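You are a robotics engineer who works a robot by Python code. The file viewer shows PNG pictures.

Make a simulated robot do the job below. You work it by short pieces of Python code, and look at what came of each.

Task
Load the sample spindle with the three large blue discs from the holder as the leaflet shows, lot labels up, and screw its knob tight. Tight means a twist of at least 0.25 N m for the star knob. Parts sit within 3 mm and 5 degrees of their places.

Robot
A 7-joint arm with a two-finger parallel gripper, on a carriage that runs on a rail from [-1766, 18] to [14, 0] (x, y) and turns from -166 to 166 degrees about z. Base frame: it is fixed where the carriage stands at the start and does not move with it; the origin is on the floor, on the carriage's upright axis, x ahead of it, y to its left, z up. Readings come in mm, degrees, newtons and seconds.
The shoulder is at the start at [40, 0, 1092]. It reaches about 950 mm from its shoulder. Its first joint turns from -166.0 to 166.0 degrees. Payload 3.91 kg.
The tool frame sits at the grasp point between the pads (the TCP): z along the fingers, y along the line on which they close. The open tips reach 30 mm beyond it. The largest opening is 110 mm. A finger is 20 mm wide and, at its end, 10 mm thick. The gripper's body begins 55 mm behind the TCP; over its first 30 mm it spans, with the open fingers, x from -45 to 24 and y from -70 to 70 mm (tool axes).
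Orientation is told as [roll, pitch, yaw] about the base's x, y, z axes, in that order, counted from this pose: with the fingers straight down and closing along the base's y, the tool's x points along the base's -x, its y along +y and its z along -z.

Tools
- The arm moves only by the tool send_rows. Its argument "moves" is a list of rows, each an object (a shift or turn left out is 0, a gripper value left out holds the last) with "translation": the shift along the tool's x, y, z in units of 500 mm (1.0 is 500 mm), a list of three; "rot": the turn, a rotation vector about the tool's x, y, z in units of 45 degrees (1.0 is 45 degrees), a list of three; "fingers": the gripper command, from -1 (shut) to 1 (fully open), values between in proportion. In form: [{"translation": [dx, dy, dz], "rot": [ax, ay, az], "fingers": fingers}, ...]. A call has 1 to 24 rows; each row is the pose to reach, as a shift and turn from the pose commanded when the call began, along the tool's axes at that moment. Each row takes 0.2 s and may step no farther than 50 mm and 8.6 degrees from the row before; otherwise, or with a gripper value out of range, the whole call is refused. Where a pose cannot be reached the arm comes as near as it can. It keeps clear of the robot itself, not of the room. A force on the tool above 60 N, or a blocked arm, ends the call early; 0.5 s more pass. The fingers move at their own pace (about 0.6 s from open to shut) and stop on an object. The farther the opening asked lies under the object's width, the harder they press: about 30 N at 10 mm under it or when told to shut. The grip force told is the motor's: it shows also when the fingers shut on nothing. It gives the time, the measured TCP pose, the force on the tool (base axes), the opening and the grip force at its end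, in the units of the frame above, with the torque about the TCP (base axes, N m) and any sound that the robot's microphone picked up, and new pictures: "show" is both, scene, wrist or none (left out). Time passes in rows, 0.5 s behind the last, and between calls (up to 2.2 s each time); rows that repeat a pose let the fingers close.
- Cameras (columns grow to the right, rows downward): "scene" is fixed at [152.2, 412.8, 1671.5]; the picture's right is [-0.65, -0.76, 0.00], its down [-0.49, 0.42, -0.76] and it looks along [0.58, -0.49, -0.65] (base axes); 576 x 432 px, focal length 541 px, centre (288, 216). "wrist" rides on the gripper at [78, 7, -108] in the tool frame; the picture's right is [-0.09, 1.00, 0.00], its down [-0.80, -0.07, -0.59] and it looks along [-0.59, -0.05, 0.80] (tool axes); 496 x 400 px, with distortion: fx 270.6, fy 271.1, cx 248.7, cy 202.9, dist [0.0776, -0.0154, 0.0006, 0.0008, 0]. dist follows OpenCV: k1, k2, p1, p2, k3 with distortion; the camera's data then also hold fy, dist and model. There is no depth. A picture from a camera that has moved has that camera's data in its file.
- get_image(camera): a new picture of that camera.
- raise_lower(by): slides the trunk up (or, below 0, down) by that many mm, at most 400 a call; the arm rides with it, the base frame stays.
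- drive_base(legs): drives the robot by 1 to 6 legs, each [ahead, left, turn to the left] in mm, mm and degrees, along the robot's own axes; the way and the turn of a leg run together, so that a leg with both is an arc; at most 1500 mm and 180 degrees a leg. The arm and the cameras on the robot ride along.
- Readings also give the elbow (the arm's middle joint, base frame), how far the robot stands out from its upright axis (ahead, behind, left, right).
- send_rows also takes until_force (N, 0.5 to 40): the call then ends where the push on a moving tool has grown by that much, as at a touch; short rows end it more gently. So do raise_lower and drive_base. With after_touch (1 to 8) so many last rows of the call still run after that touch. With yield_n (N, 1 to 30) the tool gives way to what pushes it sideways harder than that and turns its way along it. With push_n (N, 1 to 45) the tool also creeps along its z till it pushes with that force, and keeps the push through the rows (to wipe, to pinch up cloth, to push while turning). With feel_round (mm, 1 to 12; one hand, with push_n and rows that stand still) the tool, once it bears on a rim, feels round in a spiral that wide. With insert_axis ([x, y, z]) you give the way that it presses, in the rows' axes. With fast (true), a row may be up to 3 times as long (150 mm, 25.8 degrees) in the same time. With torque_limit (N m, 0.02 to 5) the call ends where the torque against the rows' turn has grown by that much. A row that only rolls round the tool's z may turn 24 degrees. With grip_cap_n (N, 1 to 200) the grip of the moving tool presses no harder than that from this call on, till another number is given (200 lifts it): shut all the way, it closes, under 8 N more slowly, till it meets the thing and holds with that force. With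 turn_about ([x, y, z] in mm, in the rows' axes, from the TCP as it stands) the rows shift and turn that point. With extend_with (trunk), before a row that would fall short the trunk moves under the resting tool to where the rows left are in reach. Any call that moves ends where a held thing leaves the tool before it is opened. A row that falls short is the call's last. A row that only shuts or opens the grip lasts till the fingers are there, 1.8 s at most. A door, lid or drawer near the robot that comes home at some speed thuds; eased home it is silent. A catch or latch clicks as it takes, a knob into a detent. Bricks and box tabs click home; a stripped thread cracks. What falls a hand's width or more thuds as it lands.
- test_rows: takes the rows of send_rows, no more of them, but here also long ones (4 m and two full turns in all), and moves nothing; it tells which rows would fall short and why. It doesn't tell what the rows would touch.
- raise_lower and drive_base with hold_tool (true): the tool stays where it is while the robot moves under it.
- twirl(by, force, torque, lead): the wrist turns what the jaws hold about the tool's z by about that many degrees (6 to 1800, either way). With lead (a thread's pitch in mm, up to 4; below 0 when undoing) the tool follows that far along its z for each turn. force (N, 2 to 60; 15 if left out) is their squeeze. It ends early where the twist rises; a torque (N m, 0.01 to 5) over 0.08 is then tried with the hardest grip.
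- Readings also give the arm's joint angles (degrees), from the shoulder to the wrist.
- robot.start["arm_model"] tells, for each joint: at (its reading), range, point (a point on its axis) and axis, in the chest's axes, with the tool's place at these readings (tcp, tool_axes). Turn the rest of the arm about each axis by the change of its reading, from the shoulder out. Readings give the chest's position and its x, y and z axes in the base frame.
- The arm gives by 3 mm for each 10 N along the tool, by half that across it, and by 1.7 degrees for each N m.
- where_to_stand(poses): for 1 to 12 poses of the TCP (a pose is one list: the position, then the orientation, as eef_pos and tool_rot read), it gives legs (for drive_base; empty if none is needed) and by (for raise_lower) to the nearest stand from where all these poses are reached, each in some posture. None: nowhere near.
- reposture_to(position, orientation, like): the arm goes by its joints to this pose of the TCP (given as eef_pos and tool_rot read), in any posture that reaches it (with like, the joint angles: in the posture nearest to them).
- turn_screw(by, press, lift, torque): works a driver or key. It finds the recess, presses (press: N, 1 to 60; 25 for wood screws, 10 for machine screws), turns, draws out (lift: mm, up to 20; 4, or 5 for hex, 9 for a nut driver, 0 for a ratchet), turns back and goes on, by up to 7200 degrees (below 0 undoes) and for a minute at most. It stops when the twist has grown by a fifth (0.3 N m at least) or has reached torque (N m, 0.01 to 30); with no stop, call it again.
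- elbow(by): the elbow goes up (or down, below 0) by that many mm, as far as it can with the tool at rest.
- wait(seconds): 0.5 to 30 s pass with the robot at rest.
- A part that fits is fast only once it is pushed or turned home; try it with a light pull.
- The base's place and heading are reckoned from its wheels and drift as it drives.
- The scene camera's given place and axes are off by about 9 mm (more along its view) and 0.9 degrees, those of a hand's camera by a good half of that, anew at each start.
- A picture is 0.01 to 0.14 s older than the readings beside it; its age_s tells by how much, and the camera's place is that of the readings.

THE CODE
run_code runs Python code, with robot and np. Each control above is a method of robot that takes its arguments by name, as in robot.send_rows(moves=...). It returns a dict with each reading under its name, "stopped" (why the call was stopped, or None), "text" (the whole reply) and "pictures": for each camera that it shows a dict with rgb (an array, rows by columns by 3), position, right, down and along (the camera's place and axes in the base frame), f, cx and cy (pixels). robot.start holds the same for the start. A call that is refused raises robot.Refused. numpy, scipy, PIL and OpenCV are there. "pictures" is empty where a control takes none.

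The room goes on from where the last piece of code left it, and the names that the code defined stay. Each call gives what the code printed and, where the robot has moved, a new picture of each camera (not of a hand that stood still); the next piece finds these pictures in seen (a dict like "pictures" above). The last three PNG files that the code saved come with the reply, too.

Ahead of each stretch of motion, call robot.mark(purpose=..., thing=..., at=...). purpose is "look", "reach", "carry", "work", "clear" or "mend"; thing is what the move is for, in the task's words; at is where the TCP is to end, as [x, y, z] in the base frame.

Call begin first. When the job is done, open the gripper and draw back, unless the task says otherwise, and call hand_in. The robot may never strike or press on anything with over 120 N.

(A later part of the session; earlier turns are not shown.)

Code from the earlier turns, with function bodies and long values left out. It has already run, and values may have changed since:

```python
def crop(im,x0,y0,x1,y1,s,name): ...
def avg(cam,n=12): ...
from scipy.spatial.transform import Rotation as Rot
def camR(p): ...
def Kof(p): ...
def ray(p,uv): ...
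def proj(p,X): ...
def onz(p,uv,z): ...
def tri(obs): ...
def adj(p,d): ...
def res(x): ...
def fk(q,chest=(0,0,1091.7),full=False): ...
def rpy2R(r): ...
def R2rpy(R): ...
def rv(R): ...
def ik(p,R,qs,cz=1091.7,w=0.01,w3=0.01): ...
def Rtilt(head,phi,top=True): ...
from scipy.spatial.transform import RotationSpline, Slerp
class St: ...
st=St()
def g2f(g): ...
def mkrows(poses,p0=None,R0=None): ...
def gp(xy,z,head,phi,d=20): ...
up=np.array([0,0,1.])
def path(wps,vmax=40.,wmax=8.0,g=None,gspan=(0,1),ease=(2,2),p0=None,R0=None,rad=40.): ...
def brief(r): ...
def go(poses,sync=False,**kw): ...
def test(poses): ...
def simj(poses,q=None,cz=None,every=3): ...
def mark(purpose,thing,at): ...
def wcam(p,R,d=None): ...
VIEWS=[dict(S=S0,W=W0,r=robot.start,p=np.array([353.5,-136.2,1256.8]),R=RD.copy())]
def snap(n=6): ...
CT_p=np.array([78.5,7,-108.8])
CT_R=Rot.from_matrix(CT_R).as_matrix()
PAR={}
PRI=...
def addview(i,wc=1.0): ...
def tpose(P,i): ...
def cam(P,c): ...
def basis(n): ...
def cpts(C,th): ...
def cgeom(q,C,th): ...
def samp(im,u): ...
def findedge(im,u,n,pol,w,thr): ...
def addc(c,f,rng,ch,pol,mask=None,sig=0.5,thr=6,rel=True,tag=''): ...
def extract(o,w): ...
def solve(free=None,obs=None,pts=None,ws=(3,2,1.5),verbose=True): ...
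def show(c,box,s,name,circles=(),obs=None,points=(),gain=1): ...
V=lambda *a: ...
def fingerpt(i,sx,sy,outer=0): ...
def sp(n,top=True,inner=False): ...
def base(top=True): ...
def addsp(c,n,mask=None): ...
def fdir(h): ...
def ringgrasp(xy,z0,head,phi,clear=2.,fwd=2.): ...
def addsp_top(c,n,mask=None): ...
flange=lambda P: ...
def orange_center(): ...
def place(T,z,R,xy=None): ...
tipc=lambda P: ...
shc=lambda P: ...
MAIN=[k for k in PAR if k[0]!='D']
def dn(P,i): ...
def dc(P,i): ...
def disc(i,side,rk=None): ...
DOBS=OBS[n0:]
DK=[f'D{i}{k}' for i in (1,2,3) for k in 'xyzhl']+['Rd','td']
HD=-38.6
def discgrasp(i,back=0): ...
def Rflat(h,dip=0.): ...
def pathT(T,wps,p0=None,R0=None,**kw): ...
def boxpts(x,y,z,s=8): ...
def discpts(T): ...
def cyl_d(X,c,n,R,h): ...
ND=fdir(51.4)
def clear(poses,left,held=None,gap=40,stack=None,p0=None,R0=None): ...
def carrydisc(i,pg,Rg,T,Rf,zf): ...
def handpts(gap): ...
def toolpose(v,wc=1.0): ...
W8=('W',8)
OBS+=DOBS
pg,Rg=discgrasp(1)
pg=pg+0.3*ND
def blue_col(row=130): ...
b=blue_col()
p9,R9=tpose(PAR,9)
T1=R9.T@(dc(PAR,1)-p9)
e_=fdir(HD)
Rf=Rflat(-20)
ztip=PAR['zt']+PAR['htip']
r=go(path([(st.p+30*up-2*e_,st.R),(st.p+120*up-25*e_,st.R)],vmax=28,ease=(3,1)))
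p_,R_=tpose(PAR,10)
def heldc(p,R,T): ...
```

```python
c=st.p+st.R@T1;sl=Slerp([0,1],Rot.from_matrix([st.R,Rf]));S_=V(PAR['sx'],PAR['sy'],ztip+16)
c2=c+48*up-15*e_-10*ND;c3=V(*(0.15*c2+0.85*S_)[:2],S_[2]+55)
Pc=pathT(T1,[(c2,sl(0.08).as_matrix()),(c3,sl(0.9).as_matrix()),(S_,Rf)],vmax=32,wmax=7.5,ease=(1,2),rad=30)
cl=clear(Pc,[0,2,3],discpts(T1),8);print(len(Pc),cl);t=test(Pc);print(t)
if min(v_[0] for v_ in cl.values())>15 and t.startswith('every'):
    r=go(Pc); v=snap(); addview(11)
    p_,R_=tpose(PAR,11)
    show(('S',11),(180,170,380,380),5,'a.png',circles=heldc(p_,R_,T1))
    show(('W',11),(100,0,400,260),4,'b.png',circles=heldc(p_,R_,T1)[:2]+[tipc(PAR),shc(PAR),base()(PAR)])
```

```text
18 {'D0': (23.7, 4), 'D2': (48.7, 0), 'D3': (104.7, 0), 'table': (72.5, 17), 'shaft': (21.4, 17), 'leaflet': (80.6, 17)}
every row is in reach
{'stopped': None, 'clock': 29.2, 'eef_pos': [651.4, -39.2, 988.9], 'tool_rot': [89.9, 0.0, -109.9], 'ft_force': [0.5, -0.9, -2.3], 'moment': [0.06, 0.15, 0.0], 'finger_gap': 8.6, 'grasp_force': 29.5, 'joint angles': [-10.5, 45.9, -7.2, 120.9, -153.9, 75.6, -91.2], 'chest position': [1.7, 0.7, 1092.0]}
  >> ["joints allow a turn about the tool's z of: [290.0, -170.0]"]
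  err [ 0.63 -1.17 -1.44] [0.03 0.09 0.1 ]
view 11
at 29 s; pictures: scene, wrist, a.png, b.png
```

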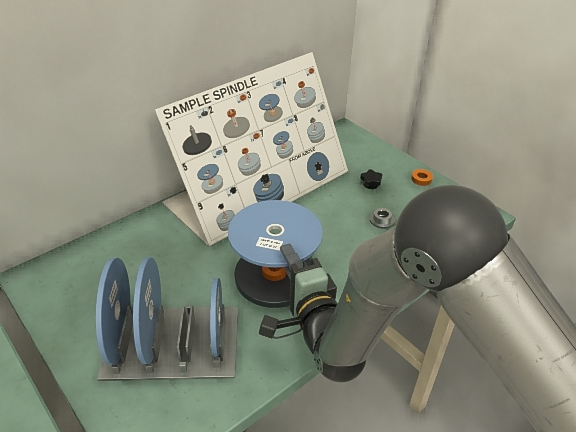

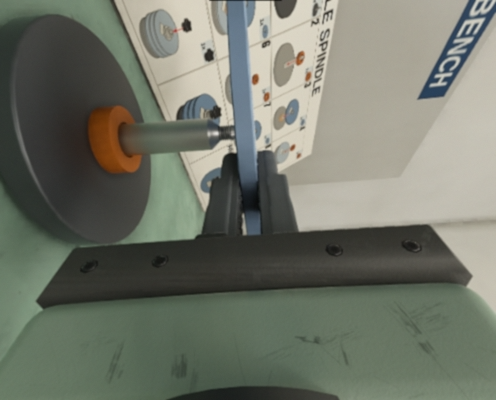

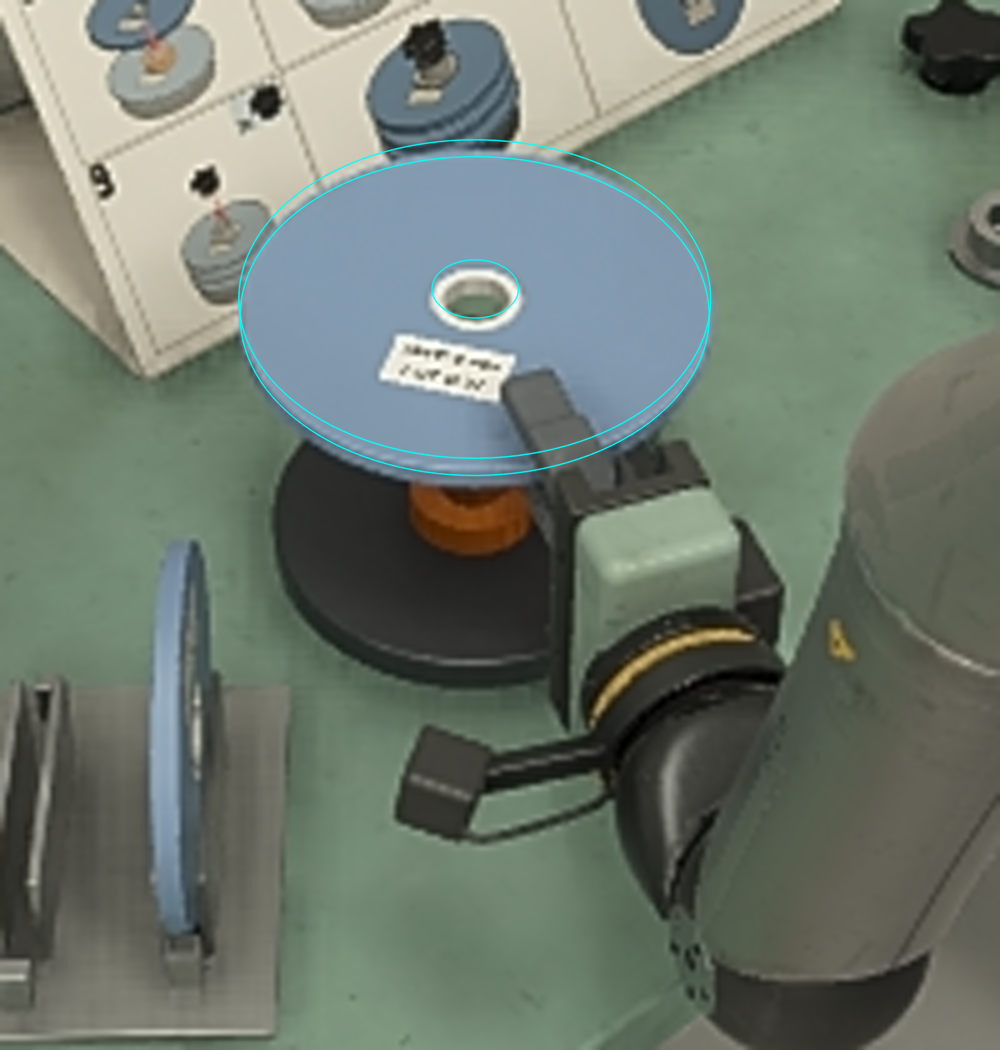

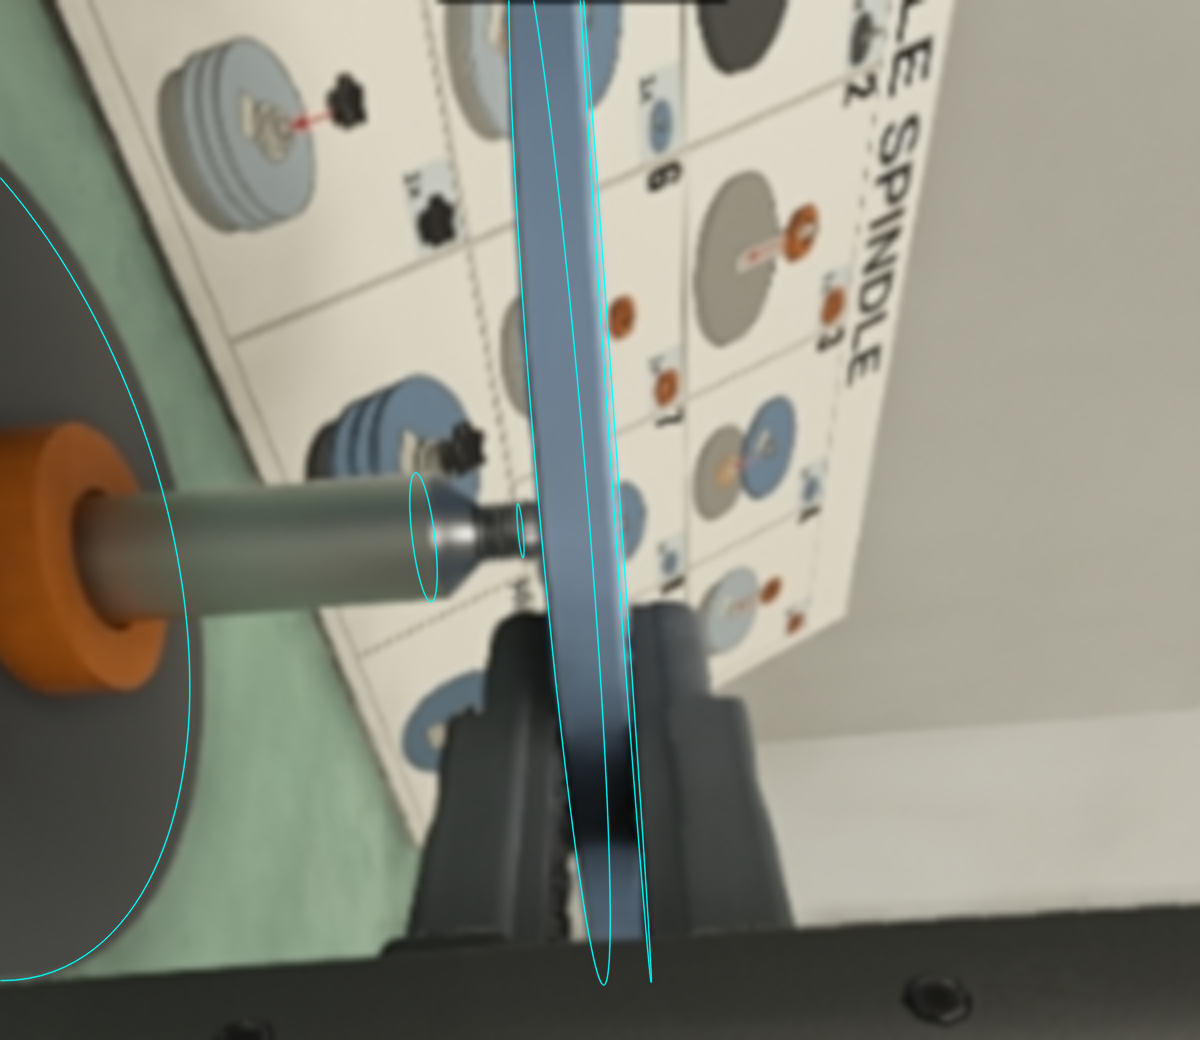

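```python
def loose(i):
    for k in range(6): PRI[f'v{i}_{k}']=(0,[1.5,1.5,4,.4,.4,.4][k])
def held(i,side,rk):
    def f(P):
        p,R=tpose(P,i);return (p+R@V(P['Tx'],side*4.4,P['Tz']),P[rk],R[:,1])
    return f
PAR.update(Tx=T1[0],Tz=T1[2],rhub=16.5,hs1=13.);PRI.update(Tx=(T1[0],1.5),Tz=(T1[2],1.2));loose(11);PAR['v11_2']=-4.
W=('W',11);Sx=('S',11);n0=len(OBS)
ring1=lambda P:(V(P['sx'],P['sy'],P['zt']+P['hb']+P['hs1']),P['rs'])
ring0=lambda P:(V(P['sx'],P['sy'],P['zt']+P['hb']),P['rs'])
addc(W,base(),(75,285),'g',1,lambda x,y:((y<115)|(y>160))&(y<240))
addc(W,ring1,(90,270),'or',-1,lambda x,y:(y<120)|(y>158));addc(W,ring0,(-75,75),'or',-1);addc(W,ring1,(-70,70),'r',-1,thr=2)
addc(Sx,held(11,1,'Rd'),(90,270),'bl',-1,lambda x,y:(x<250)|(x>286));addc(Sx,held(11,-1,'Rd'),(-80,80),'b',-1,lambda x,y:(x<280)|(x>305))
addc(Sx,held(11,1,'rhub'),(0,360),'r',-1)
HO=OBS[n0:];del OBS[n0:]
solve([f'v11_{k}' for k in range(6)]+['Tx','Tz','rhub','hs1'],HO,[(W,lambda P:V(P['sx'],P['sy'],P['zt']+P['hsh']),V(100+443/4,535/4),0.7)],ws=(3,2))
print([round(PAR[f'v11_{k}'],2) for k in range(6)]);p_,R_=tpose(PAR,11);print(p_-st.p,rv(R_@st.R.T));print(held(11,0,'Rd')(PAR),PAR['sx'],PAR['sy'])
show(Sx,(215,190,335,310),9,'a.png',obs=HO);show(W,(0,0,300,260),4,'b.png',obs=HO,circles=[tipc(PAR),shc(PAR)])
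```

```text
cost 35.9 190
Tx=-1.57±0.25, Tz=85.62±0.31, rhub=16.58±0.26, hs1=14.23±0.11
[np.float64(-2.94), np.float64(1.97), np.float64(-3.08), np.float64(0.0), np.float64(-0.18), np.float64(0.1)]
[-2.95  0.89 -4.12] [ 0.02 -0.1   0.22]
(array([727.86, -67.59, 986.36]), np.float64(87.06516854635666), array([-0., -0.,  1.])) 730.3432132042224 -68.01937874094567
at 29 s; pictures: a.png, b.png
```

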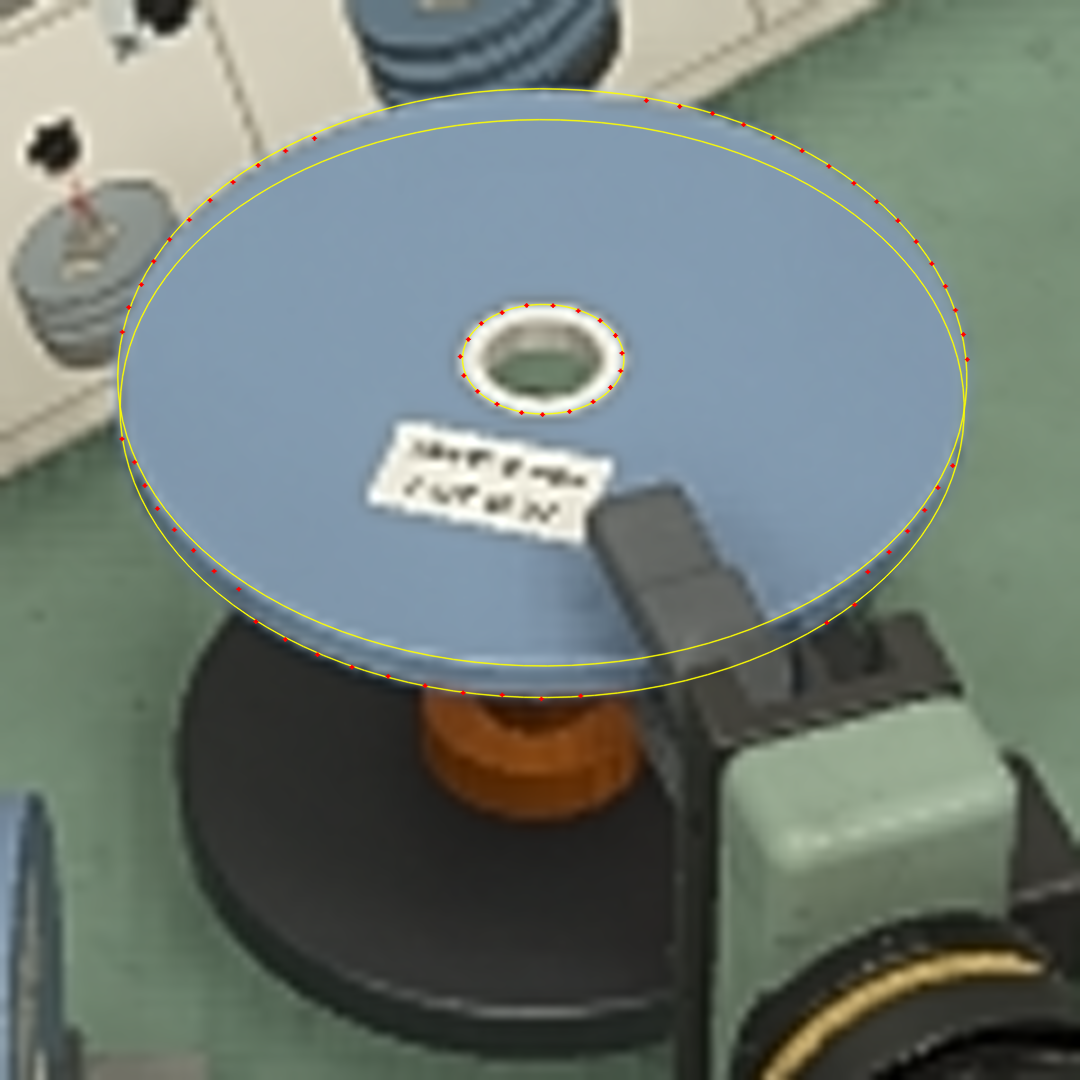

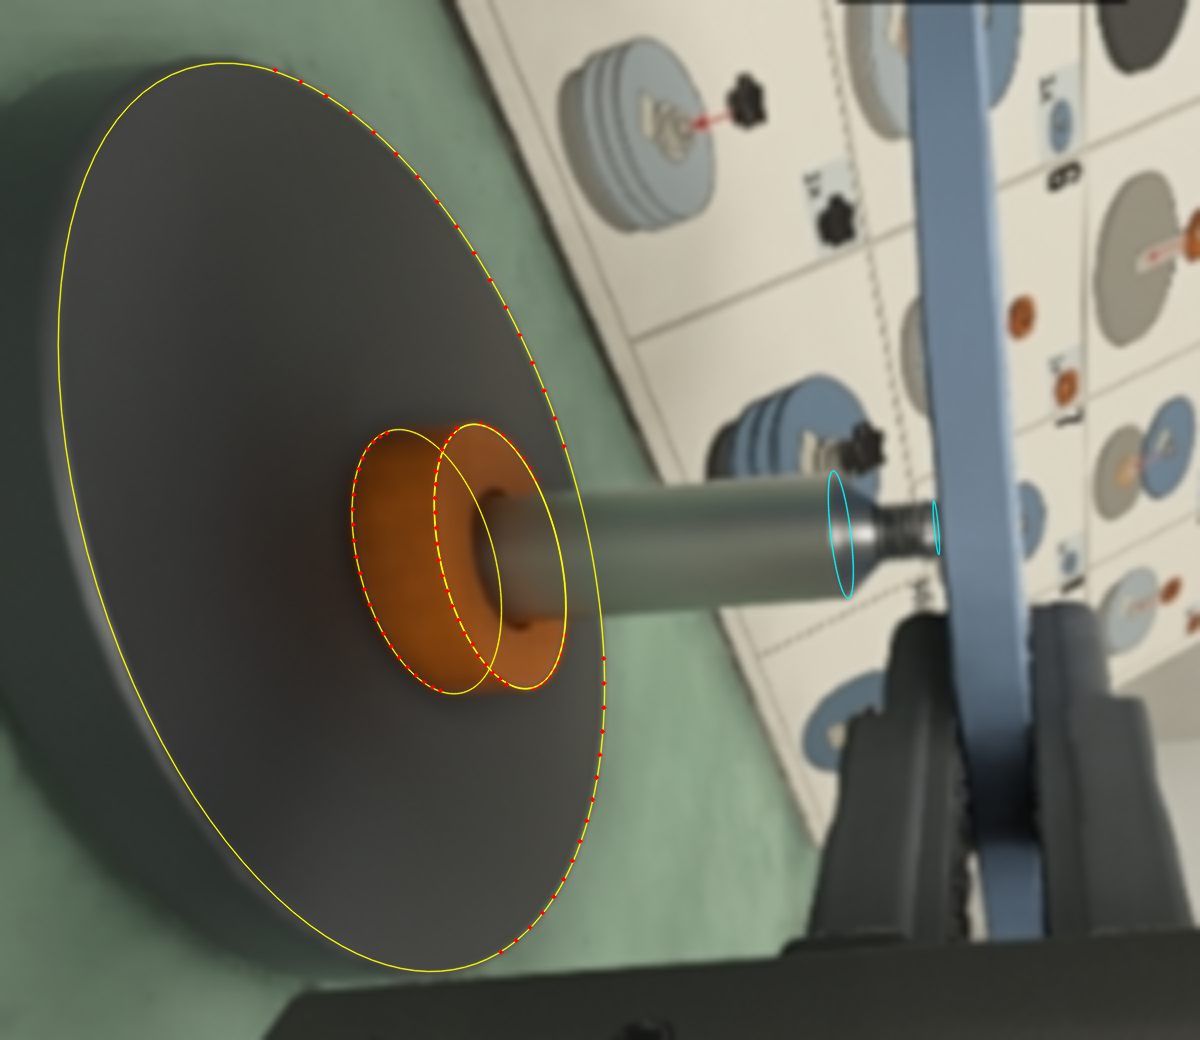

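```python
off=p_-st.p; cdisc=held(11,0,'Rd')(PAR)[0]
dxy=V(PAR['sx']-cdisc[0],PAR['sy']-cdisc[1],0)
p1=st.p+dxy-12*up;p2=p1.copy();p2[2]=PAR['zt']+66-off[2]
FLAT1=dict(p=p2.copy(),off=off.copy(),T=V(PAR['Tx'],0,PAR['Tz']))
mark('carry','first large blue disc',p2)
r=go(path([(p1,Rf),(p2,Rf)],vmax=5,ease=(0,1),rad=3),until_force=7)
v=snap(); addview(12);loose(12)
for k in range(6): PAR[f'v12_{k}']=PAR[f'v11_{k}']
p_,R_=tpose(PAR,12)
show(('S',12),(200,200,380,400),5,'a.png',circles=heldc(p_,R_,FLAT1['T']));show(('W',12),(0,0,350,260),4,'b.png',circles=[tipc(PAR),shc(PAR),base()(PAR),ring1(PAR)])
```

```text
{'stopped': None, 'clock': 32.1, 'eef_pos': [653.2, -38.3, 929.4], 'tool_rot': [89.9, 0.0, -110.0], 'ft_force': [-0.1, -0.7, -2.7], 'moment': [0.01, 0.13, -0.01], 'finger_gap': 8.6, 'grasp_force': 30.3, 'joint angles': [-9.9, 54.9, -6.4, 117.0, -153.5, 80.2, -89.0], 'chest position': [1.7, 0.6, 1092.7]}
  >> ["joints allow a turn about the tool's z of: [280.0, -170.0]"]
  err [-0.05  0.16 -0.55] [0.03 0.09 0.  ]
view 12
at 32 s; pictures: scene, wrist, a.png, b.png
```

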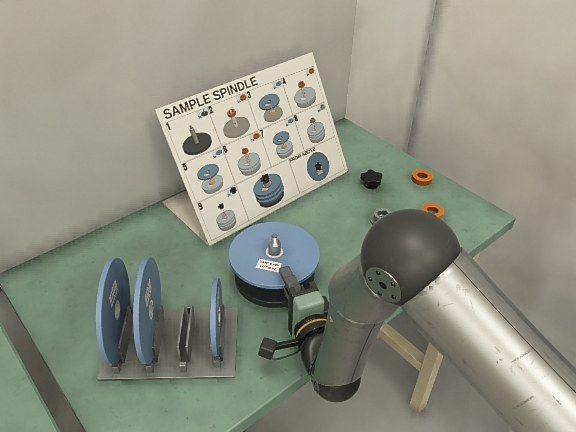

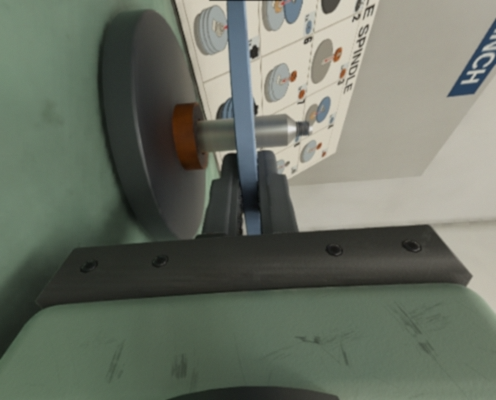

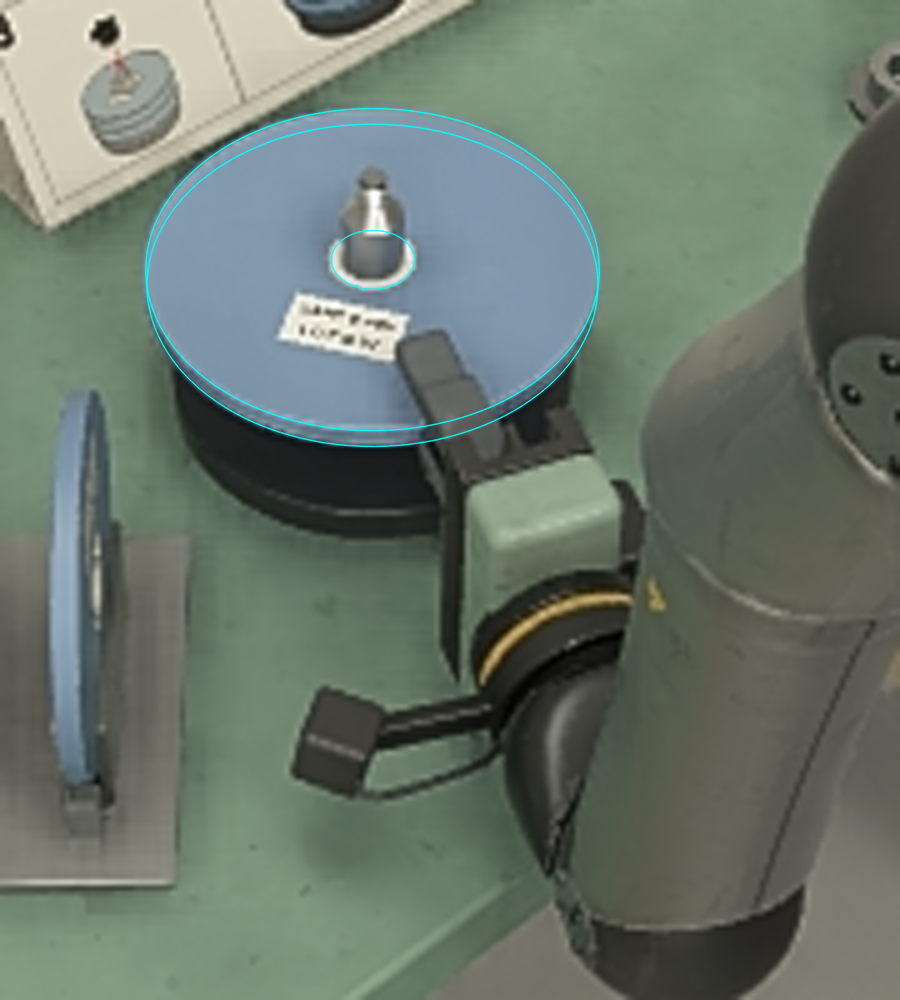

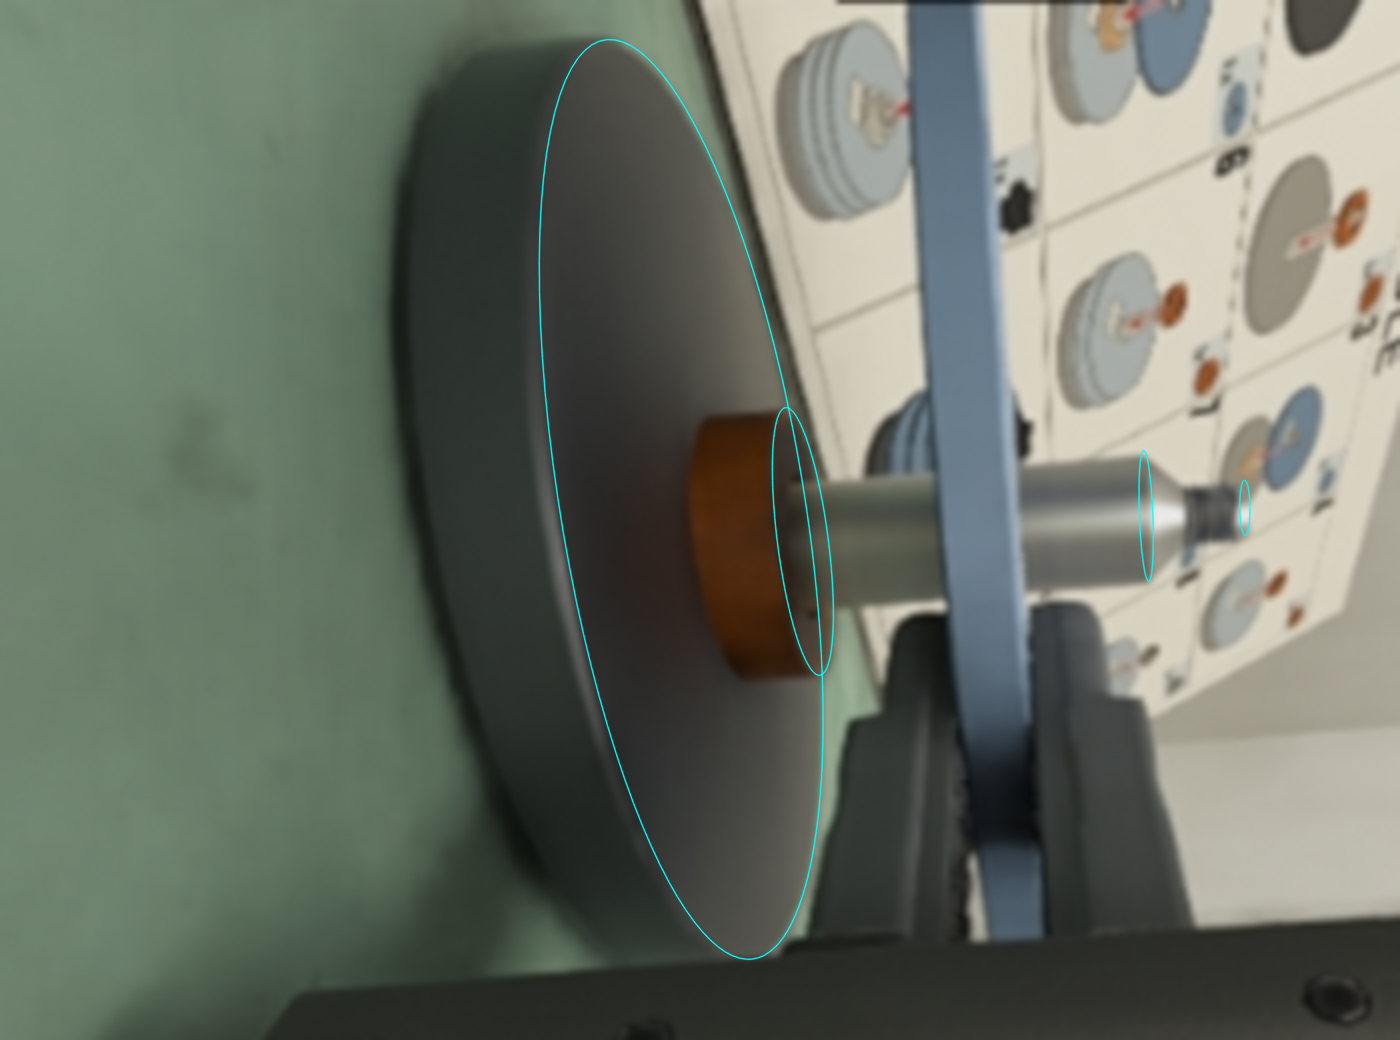

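```python
mark('carry','first large blue disc',st.p)
r=go([(st.p,st.R,g) for g in (14,21,29,37,45,53,61,69,77)])
v=snap()
crop(v['S']['rgb'],200,200,380,400,5,'a.png');crop(v['W']['rgb'],0,0,350,260,4,'b.png')
```

```text
{'stopped': None, 'clock': 35.9, 'eef_pos': [652.6, -39.1, 930.1], 'tool_rot': [89.9, -0.1, -110.0], 'ft_force': [-0.7, 0.6, -0.1], 'moment': [0.03, -0.03, 0.02], 'finger_gap': 76.8, 'grasp_force': 0.1, 'joint angles': [-10.0, 54.8, -6.4, 117.0, -153.5, 80.0, -89.1], 'chest position': [1.6, 0.7, 1092.7]}
  >> ['mean force: [0.14, -0.02, -2.75]', "joints allow a turn about the tool's z of: [280.0, -170.0]"]
  err [-0.65 -0.64  0.15] [-0.06  0.13 -0.  ]
view 13
at 36 s; pictures: scene, wrist, a.png, b.png
```

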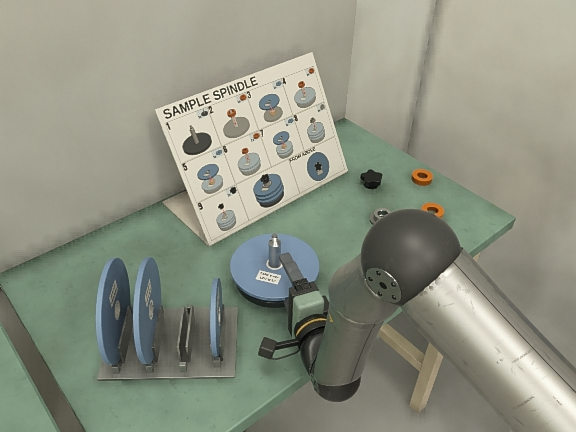

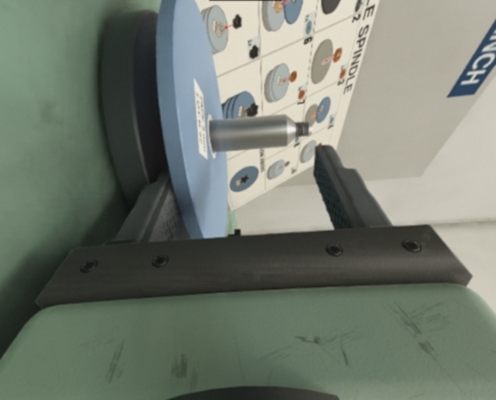

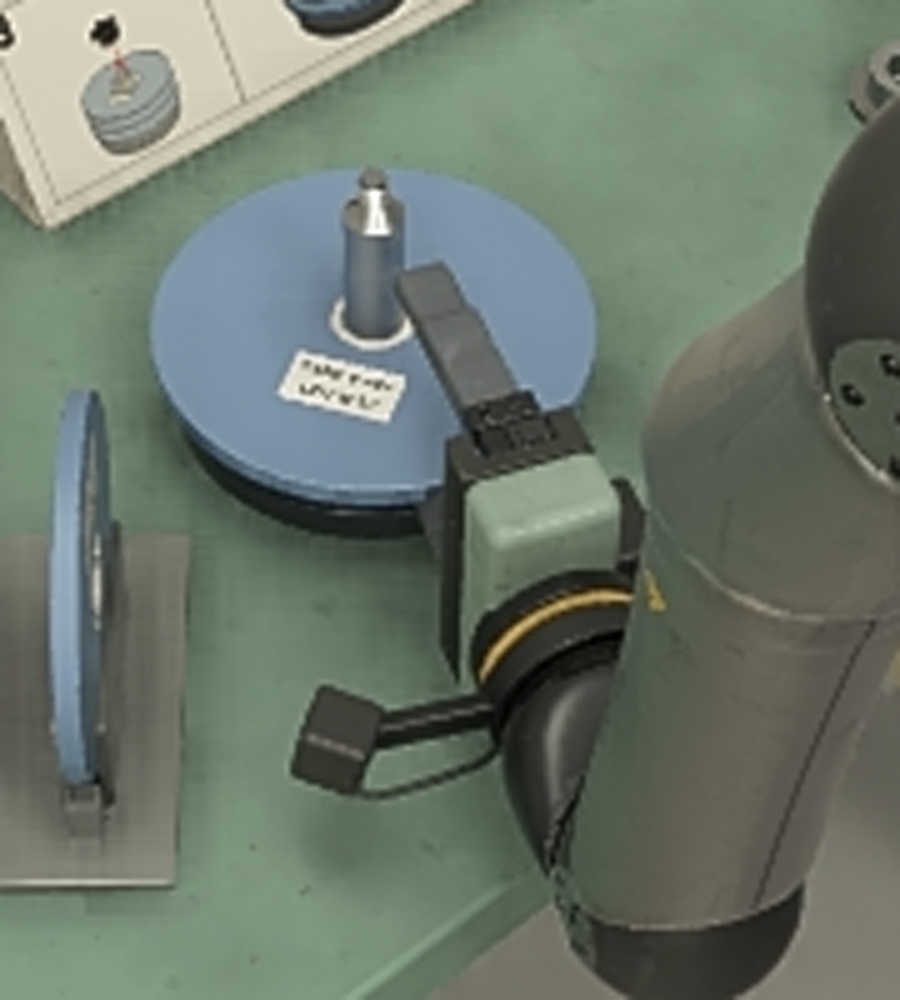

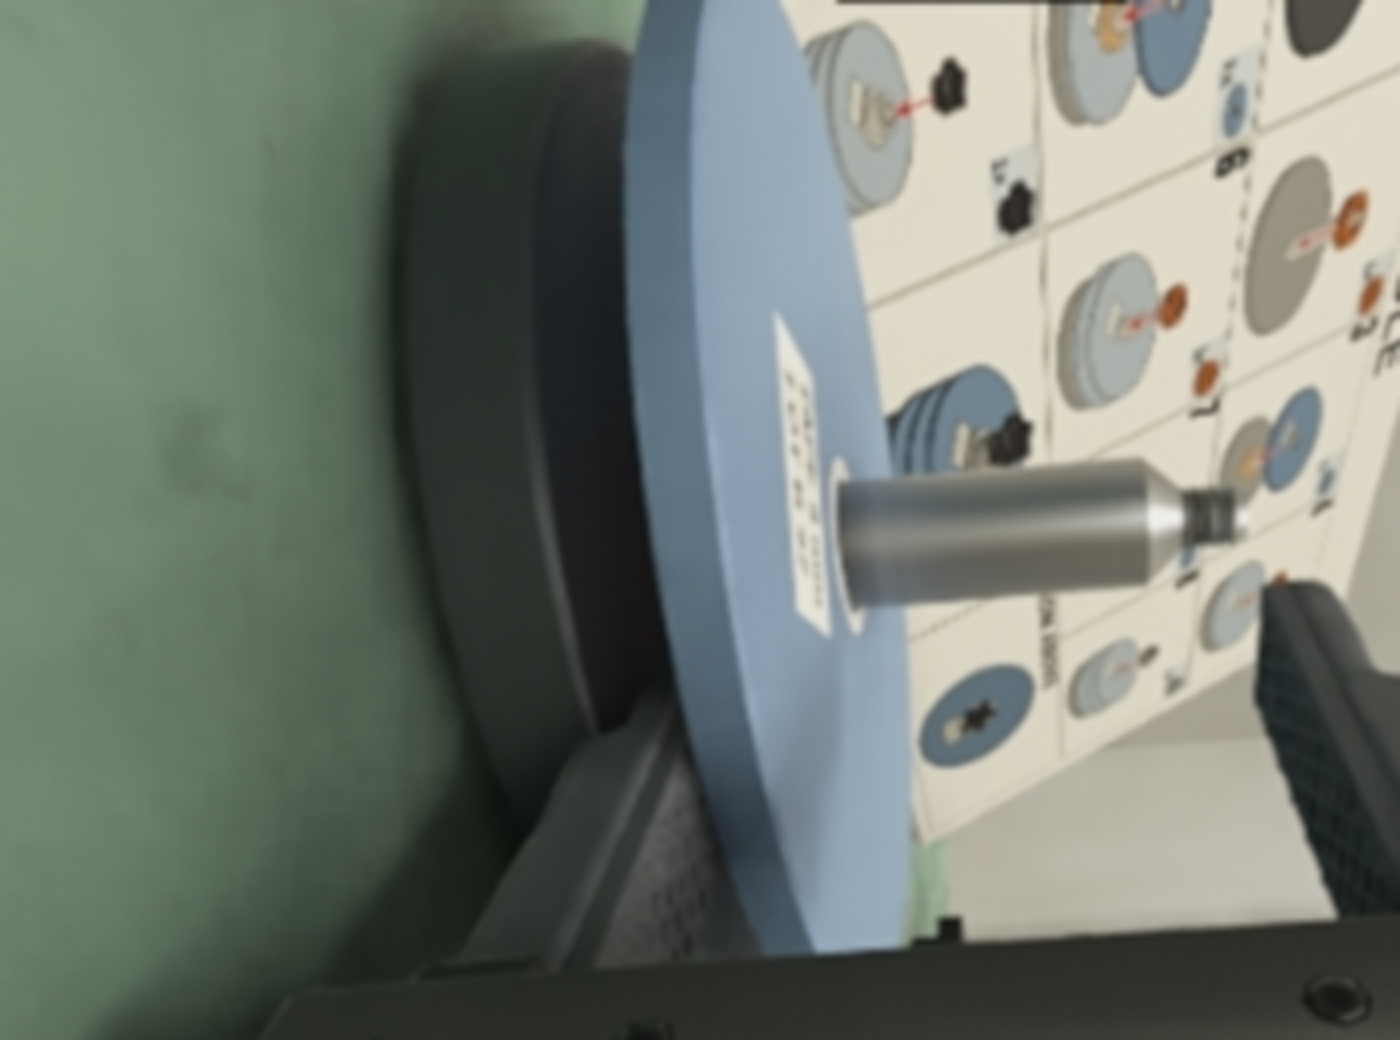

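```python
PAR['hs']=13.5
pB,RB=ringgrasp((PAR['Bx'],PAR['By']),PAR['zt'],-58,35,clear=1.5,fwd=1.5)
zf=Rf[:,2]
hov=pB+28*up-6*fdir(-58)
P=path([(st.p-62*zf,Rf),(V(585,-130,1000),Slerp([0,1],Rot.from_matrix([Rf,RB]))(0.3).as_matrix()),(hov+V(-12,45,40),RB),(hov,RB)],vmax=38,wmax=8,ease=(3,2),rad=22)
for k in range(4): print((P[k][0]-st.p)@Rf)
cl=clear(P[3:],[0,2,3],None,77,stack=39,p0=P[2][0],R0=P[2][1]);print(len(P),cl);t=test(P);print(t);simj(P,every=2)
```

```text
[-0.    0.   -9.48]
[ -0.     0.   -28.45]
[ -2.04   1.31 -53.11]
[-20.69  13.25 -56.48]
21 {'D0': (76.7, 0), 'D2': (181.7, 0), 'D3': (237.6, 0), 'table': (18.7, 0), 'shaft': (93.0, 1), 'leaflet': (175.4, 17), 'stack': (19.2, 0)}
every row is in reach
0 [644. -35. 930.] [ -10.   55.   -6.  118. -153.   82.  -89.] dq 2.0 e 0.0
2 [603. -22. 931.] [ -12.   53.   -4.  125. -151.   87.  -87.] dq 4.0 e 0.0
4 [591. -63. 959.] [  -7.   47.   -1.  128. -146.   83.  -80.] dq 4.0 e 0.0
6 [ 587. -113.  989.] [  -1.   40.    1.  128. -140.   74.  -74.] dq 5.0 e 0.0
8 [ 590. -164.  995.] [   5.   37.    2.  125. -135.   64.  -69.] dq 5.0 e 0.0
10 [ 599. -217.  988.] [  11.   37.    3.  119. -129.   53.  -65.] dq 6.0 e 0.0
12 [ 607. -269.  980.] [  17.   38.    3.  111. -119.   41.  -65.] dq 6.0 e 0.0
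14 [ 616. -322.  972.] [  23.   40.    3.  102. -102.   31.  -74.] dq 10.0 e 0.0
16 [ 624. -375.  965.] [ 35.  44.  12.  90. -77.  29. -94.] dq 13.0 e 0.0
18 [ 634. -429.  944.] [  44.   53.   20.   77.  -62.   33. -109.] dq 6.0 e 0.0
20 [ 642. -456.  920.] [  45.   58.   20.   71.  -61.   32. -113.] dq 2.0 e 0.0
at 36 s; pictures: scene, wrist
```

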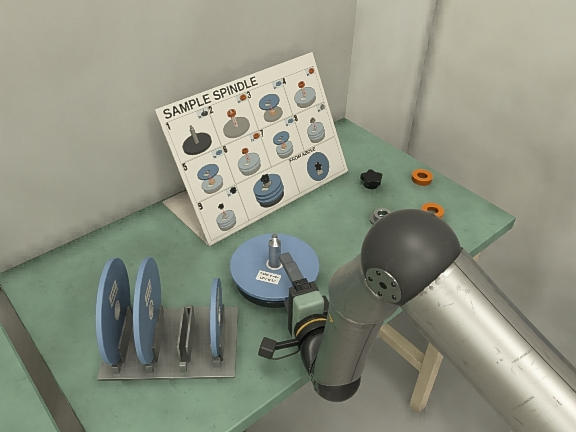

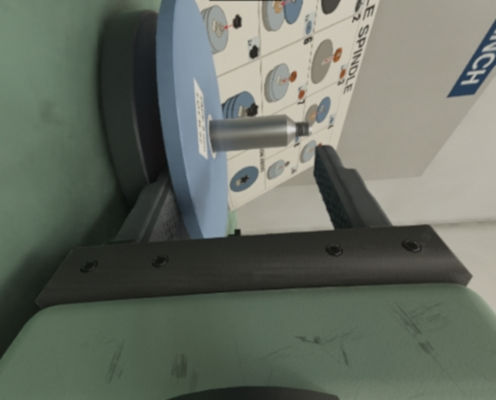

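```python
mark('clear','first large blue disc',st.p-50*zf)
r=go(path([(st.p-50*zf,Rf)],vmax=22,ease=(2,0)))
P=path([(V(590,-120,1000),Slerp([0,1],Rot.from_matrix([Rf,RB]))(0.28).as_matrix()),(hov+V(-12,45,40),RB),(hov,RB)],vmax=38,wmax=8,ease=(1,2),rad=30)
cl=clear(P,[0,2,3],None,77,stack=39);print(len(P),cl)
assert cl['stack'][0]>12 and cl['table'][0]>10
mark('reach','second orange spacer',pB)
r=go(P); v=snap(); iv=len(VIEWS)-1; addview(iv)
show(('W',iv),(0,0,496,260),3,'a.png',circles=[sp('B')(PAR),sp('B',True,True)(PAR),sp('C')(PAR),flange(PAR)])
def stackc(h,rad): return (V(PAR['sx'],PAR['sy'],PAR['zt']+h),rad)
show(('S',iv),(220,215,330,320),9,'b.png',circles=[stackc(38.5,87.1),stackc(29.5,87.1),stackc(0,79.3)])
```

```text
{'stopped': None, 'clock': 37.2, 'eef_pos': [606.6, -21.4, 929.7], 'tool_rot': [89.9, -0.1, -109.9], 'ft_force': [0.2, -0.7, -0.4], 'moment': [0.01, 0.0, -0.01], 'finger_gap': 76.8, 'grasp_force': 0.0, 'joint angles': [-11.7, 53.5, -4.6, 124.8, -151.1, 86.4, -87.7], 'chest position': [0.0, -0.9, 1092.2]}
  >> ["joints allow a turn about the tool's z of: [280.0, -170.0]"]
  err [ 0.33 -0.04 -0.25] [-0.06  0.13  0.1 ]
19 {'D0': (71.5, 0), 'D2': (176.8, 0), 'D3': (232.7, 0), 'table': (15.7, 0), 'shaft': (84.7, 1), 'leaflet': (175.4, 18), 'stack': (10.6, 1)}
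Traceback (most recent call last):
  File "code34", line 6, in <module>
    assert cl['stack'][0]>12 and cl['table'][0]>10
           ^^^^^^^^^^^^^^^^^^^^^^^^^^^^^^^^^^^^^^^
AssertionError
at 37 s; pictures: scene, wrist
```

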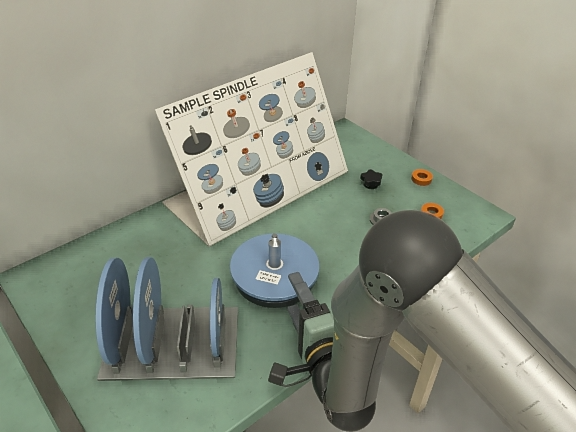

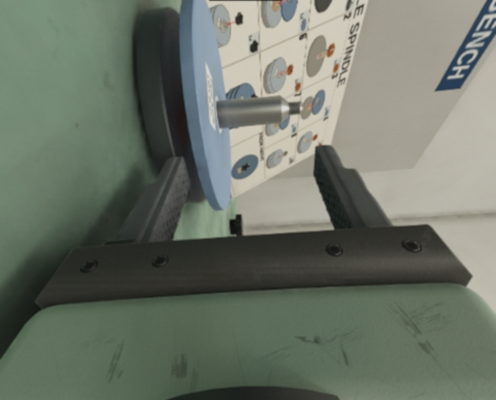

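```python
P=path([(V(575,-115,1005),Slerp([0,1],Rot.from_matrix([Rf,RB]))(0.28).as_matrix()),(hov+V(-12,45,40),RB),(hov,RB)],vmax=38,wmax=8,ease=(1,2),rad=30)
cl=clear(P,[0,2,3],None,77,stack=39);print(len(P),cl)
assert cl['stack'][0]>12 and cl['table'][0]>10
mark('reach','second orange spacer',pB)
r=go(P); v=snap(); iv=len(VIEWS)-1; addview(iv)
show(('W',iv),(0,0,496,260),3,'a.png',circles=[sp('B')(PAR),sp('B',True,True)(PAR),sp('C')(PAR),flange(PAR)])
def stackc(h,rad): return (V(PAR['sx'],PAR['sy'],PAR['zt']+h),rad)
show(('S',iv),(220,215,330,320),9,'b.png',circles=[stackc(38.5,87.1),stackc(29.5,87.1),stackc(0,79.3)])
```

```text
19 {'D0': (72.1, 0), 'D2': (177.1, 0), 'D3': (233.0, 0), 'table': (15.9, 0), 'shaft': (88.7, 0), 'leaflet': (175.4, 18), 'stack': (14.2, 1)}
{'stopped': None, 'clock': 41.5, 'eef_pos': [640.2, -456.1, 919.8], 'tool_rot': [0.0, 35.1, 121.8], 'ft_force': [-0.4, -0.1, 0.3], 'moment': [0.01, -0.02, 0.0], 'finger_gap': 76.8, 'grasp_force': 0.0, 'joint angles': [43.2, 57.1, 17.3, 71.2, -58.1, 30.8, -114.1], 'chest position': [-0.1, -0.7, 1091.8]}
  >> ["joints allow a turn about the tool's z of: [360.0, -60.0]"]
  err [-1.52  0.24  0.15] [-0.08 -0.05 -0.2 ]
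view 14
at 41 s; pictures: scene, wrist, a.png, b.png
```

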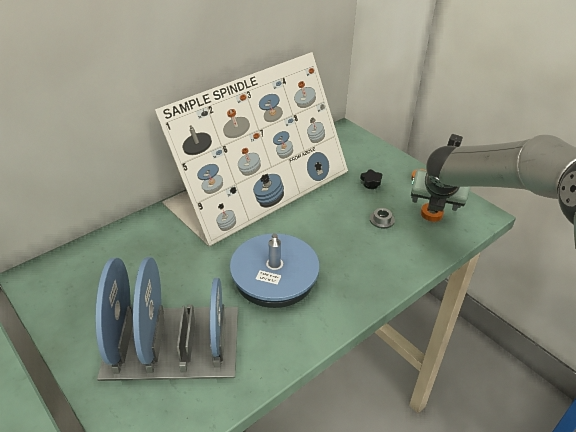

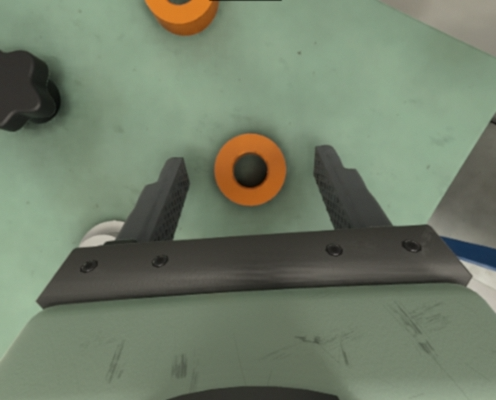

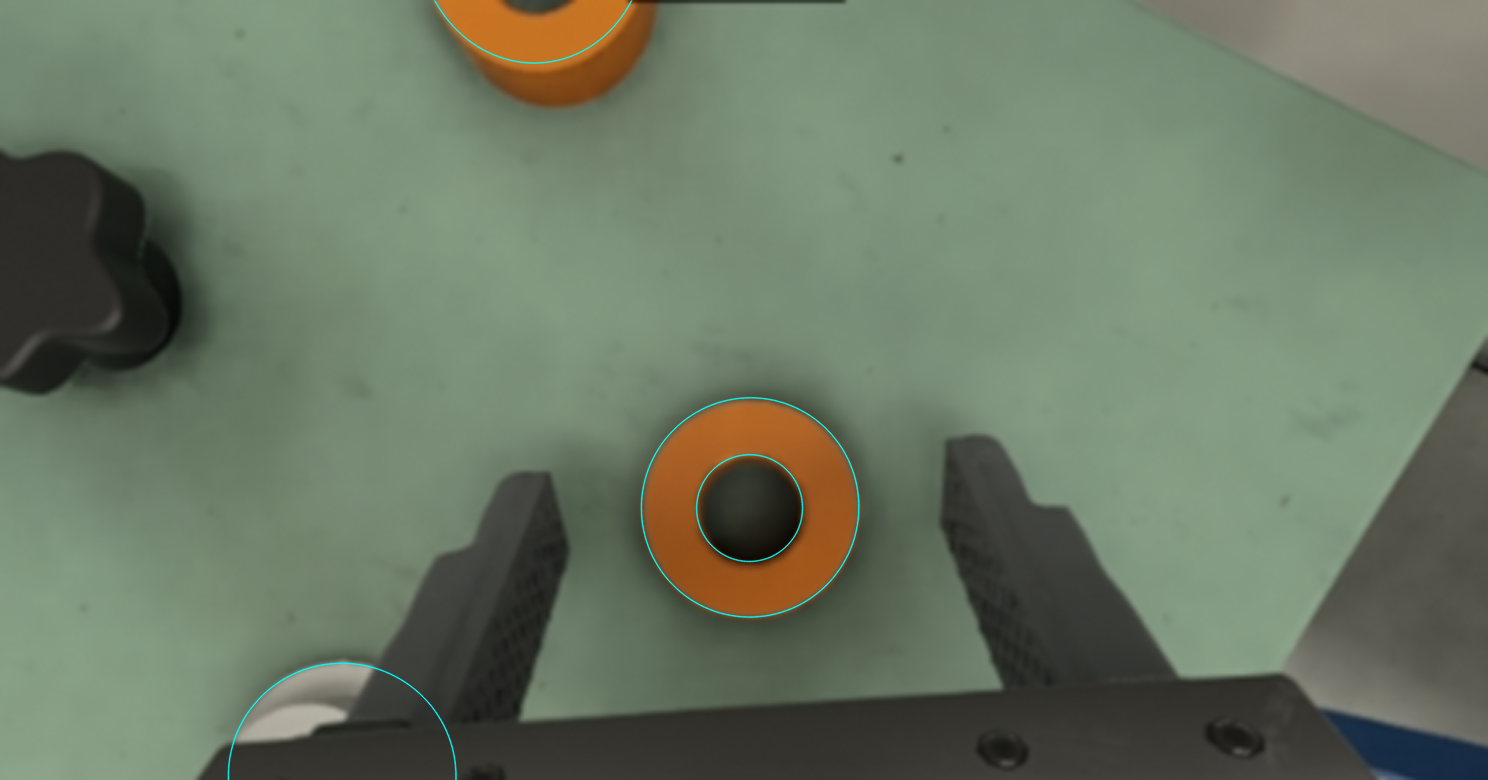

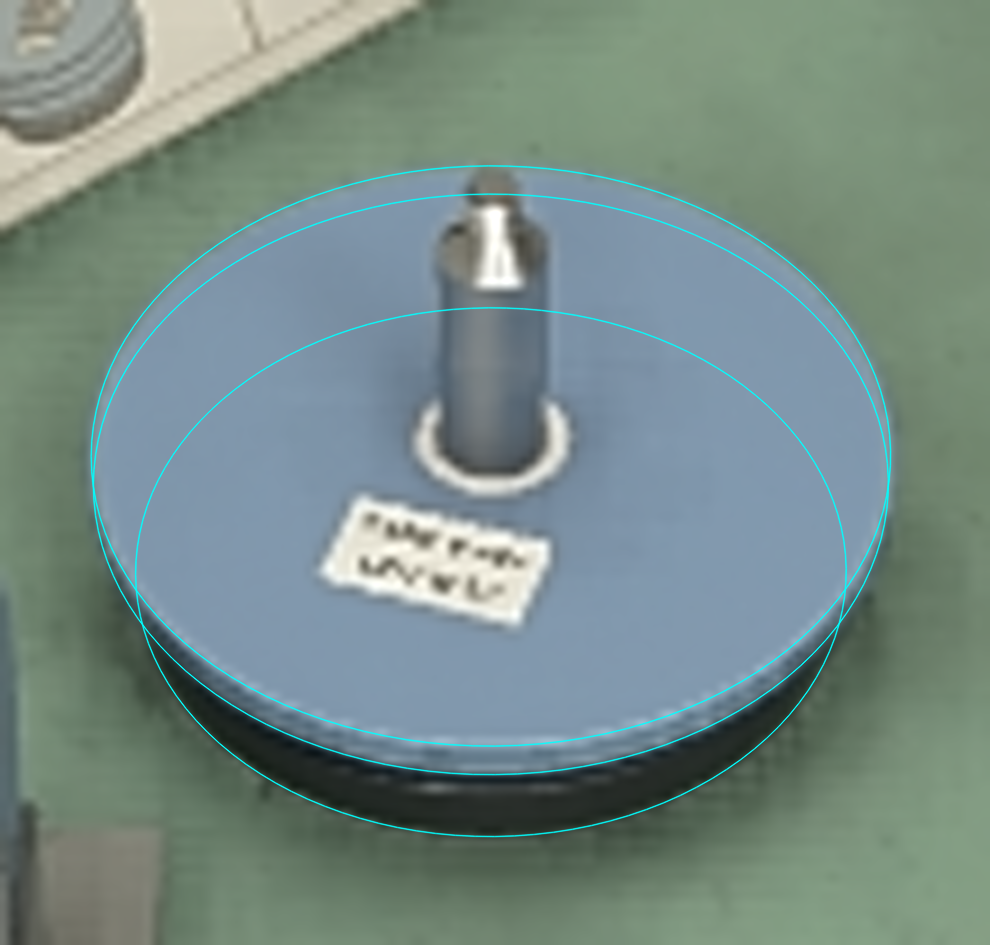

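```python
def fitring(iv,n,mask=None,ws=(4,2)):
    n0=len(OBS); addsp_top(('W',iv),n,mask); o=OBS[n0:]; del OBS[n0:]; solve([n+'x',n+'y'],o,[],ws=ws); return o
def Wd(): return [PAR[f'W{i}'] for i in range(6)]
def newview(wc=1.0):
    v=snap(); iv=len(VIEWS)-1; addview(iv,wc); return iv
ivB=iv
fitring(iv,'B')
pB,RB=ringgrasp((PAR['Bx'],PAR['By']),PAR['zt'],-58,35,clear=1.8,fwd=1.5)
mark('reach','second orange spacer',pB)
r=go(path([(pB,RB)],vmax=14,ease=(1,1)))
c=orange_center();e=proj(wcam(st.p,st.R,Wd()),sp('B')(PAR)[0]);print(c,e)
assert abs(r['ft_force'][2])<2 and np.linalg.norm(c-e)<5
r=go([(st.p,st.R,0)]); assert 47<r['finger_gap']<51
iv=newview(); fitring(iv,'B',lambda x,y:(np.abs(x-251)<38))
p_,R_=tpose(PAR,iv); ringT=R_.T@(V(PAR['Bx'],PAR['By'],PAR['zt'])-p_); print(ringT)
Rp=Rtilt(-32,35); ph=place(ringT,ztip+8,Rp)
P=path([(st.p+45*up,st.R),(V(*(0.2*st.p+0.8*ph)[:2],ph[2]+12),Rtilt(-37,35)),(ph,Rp)],vmax=38,ease=(2,2),rad=30)
mark('carry','second orange spacer',place(ringT,PAR['zt']+38.5,Rp))
r=go(P); iv=newview(); p_,R_=tpose(PAR,iv)
show(('W',iv),(120,90,380,260),5,'a.png',circles=[(p_+R_@ringT+13.5*up,25),(p_+R_@ringT+13.5*up,12.3),tipc(PAR),stackc(38.5,87.1)])
```

```text
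cost 27.1 111
Bx=650.11±0.05, By=-470.01±0.05
{'stopped': None, 'clock': 42.7, 'eef_pos': [645.2, -460.5, 891.8], 'tool_rot': [0.1, 35.1, 121.8], 'ft_force': [-0.5, 0.6, 1.1], 'moment': [0.0, -0.02, 0.03], 'finger_gap': 76.8, 'grasp_force': 0.0, 'joint angles': [42.3, 60.3, 15.8, 69.2, -59.1, 29.2, -112.8], 'chest position': [-0.1, -0.9, 1091.8]}
  >> ["joints allow a turn about the tool's z of: [360.0, -60.0]"]
  err [ 0.66  0.6  -0.15] [-0.13  0.02 -0.26]
[251.1  174.92] [250.19 176.5 ]
{'stopped': None, 'clock': 43.8, 'eef_pos': [645.1, -460.5, 891.8], 'tool_rot': [0.1, 35.1, 121.9], 'ft_force': [-0.5, -0.7, -0.6], 'moment': [0.01, 0.03, 0.02], 'finger_gap': 48.2, 'grasp_force': 29.9, 'joint angles': [42.3, 60.3, 15.7, 69.2, -59.1, 29.2, -112.8], 'chest position': [-0.1, -0.8, 1091.8]}
  >> ['mean force: [0.04, 0.1, -0.06]', "joints allow a turn about the tool's z of: [360.0, -60.0]"]
  err [ 0.56  0.6  -0.15] [-0.13  0.02 -0.16]
view 15
cost 35.0 98
Bx=650.30±0.05, By=-470.78±0.05
[-9.22 -0.01 32.5 ]
{'stopped': None, 'clock': 47.2, 'eef_pos': [720.3, -60.9, 1012.9], 'tool_rot': [0.4, 35.1, 148.3], 'ft_force': [0.1, 0.0, -0.4], 'moment': [0.0, 0.01, -0.01], 'finger_gap': 48.2, 'grasp_force': 30.0, 'joint angles': [17.0, 41.5, 25.7, 87.5, -63.2, 38.2, -103.2], 'chest position': [-0.1, -0.8, 1091.8]}
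  >> ["joints allow a turn about the tool's z of: [360.0, -70.0]"]
  err [-0.63  1.25 -1.36] [-0.33  0.09  0.07]
view 16
at 47 s; pictures: scene, wrist, a.png
```

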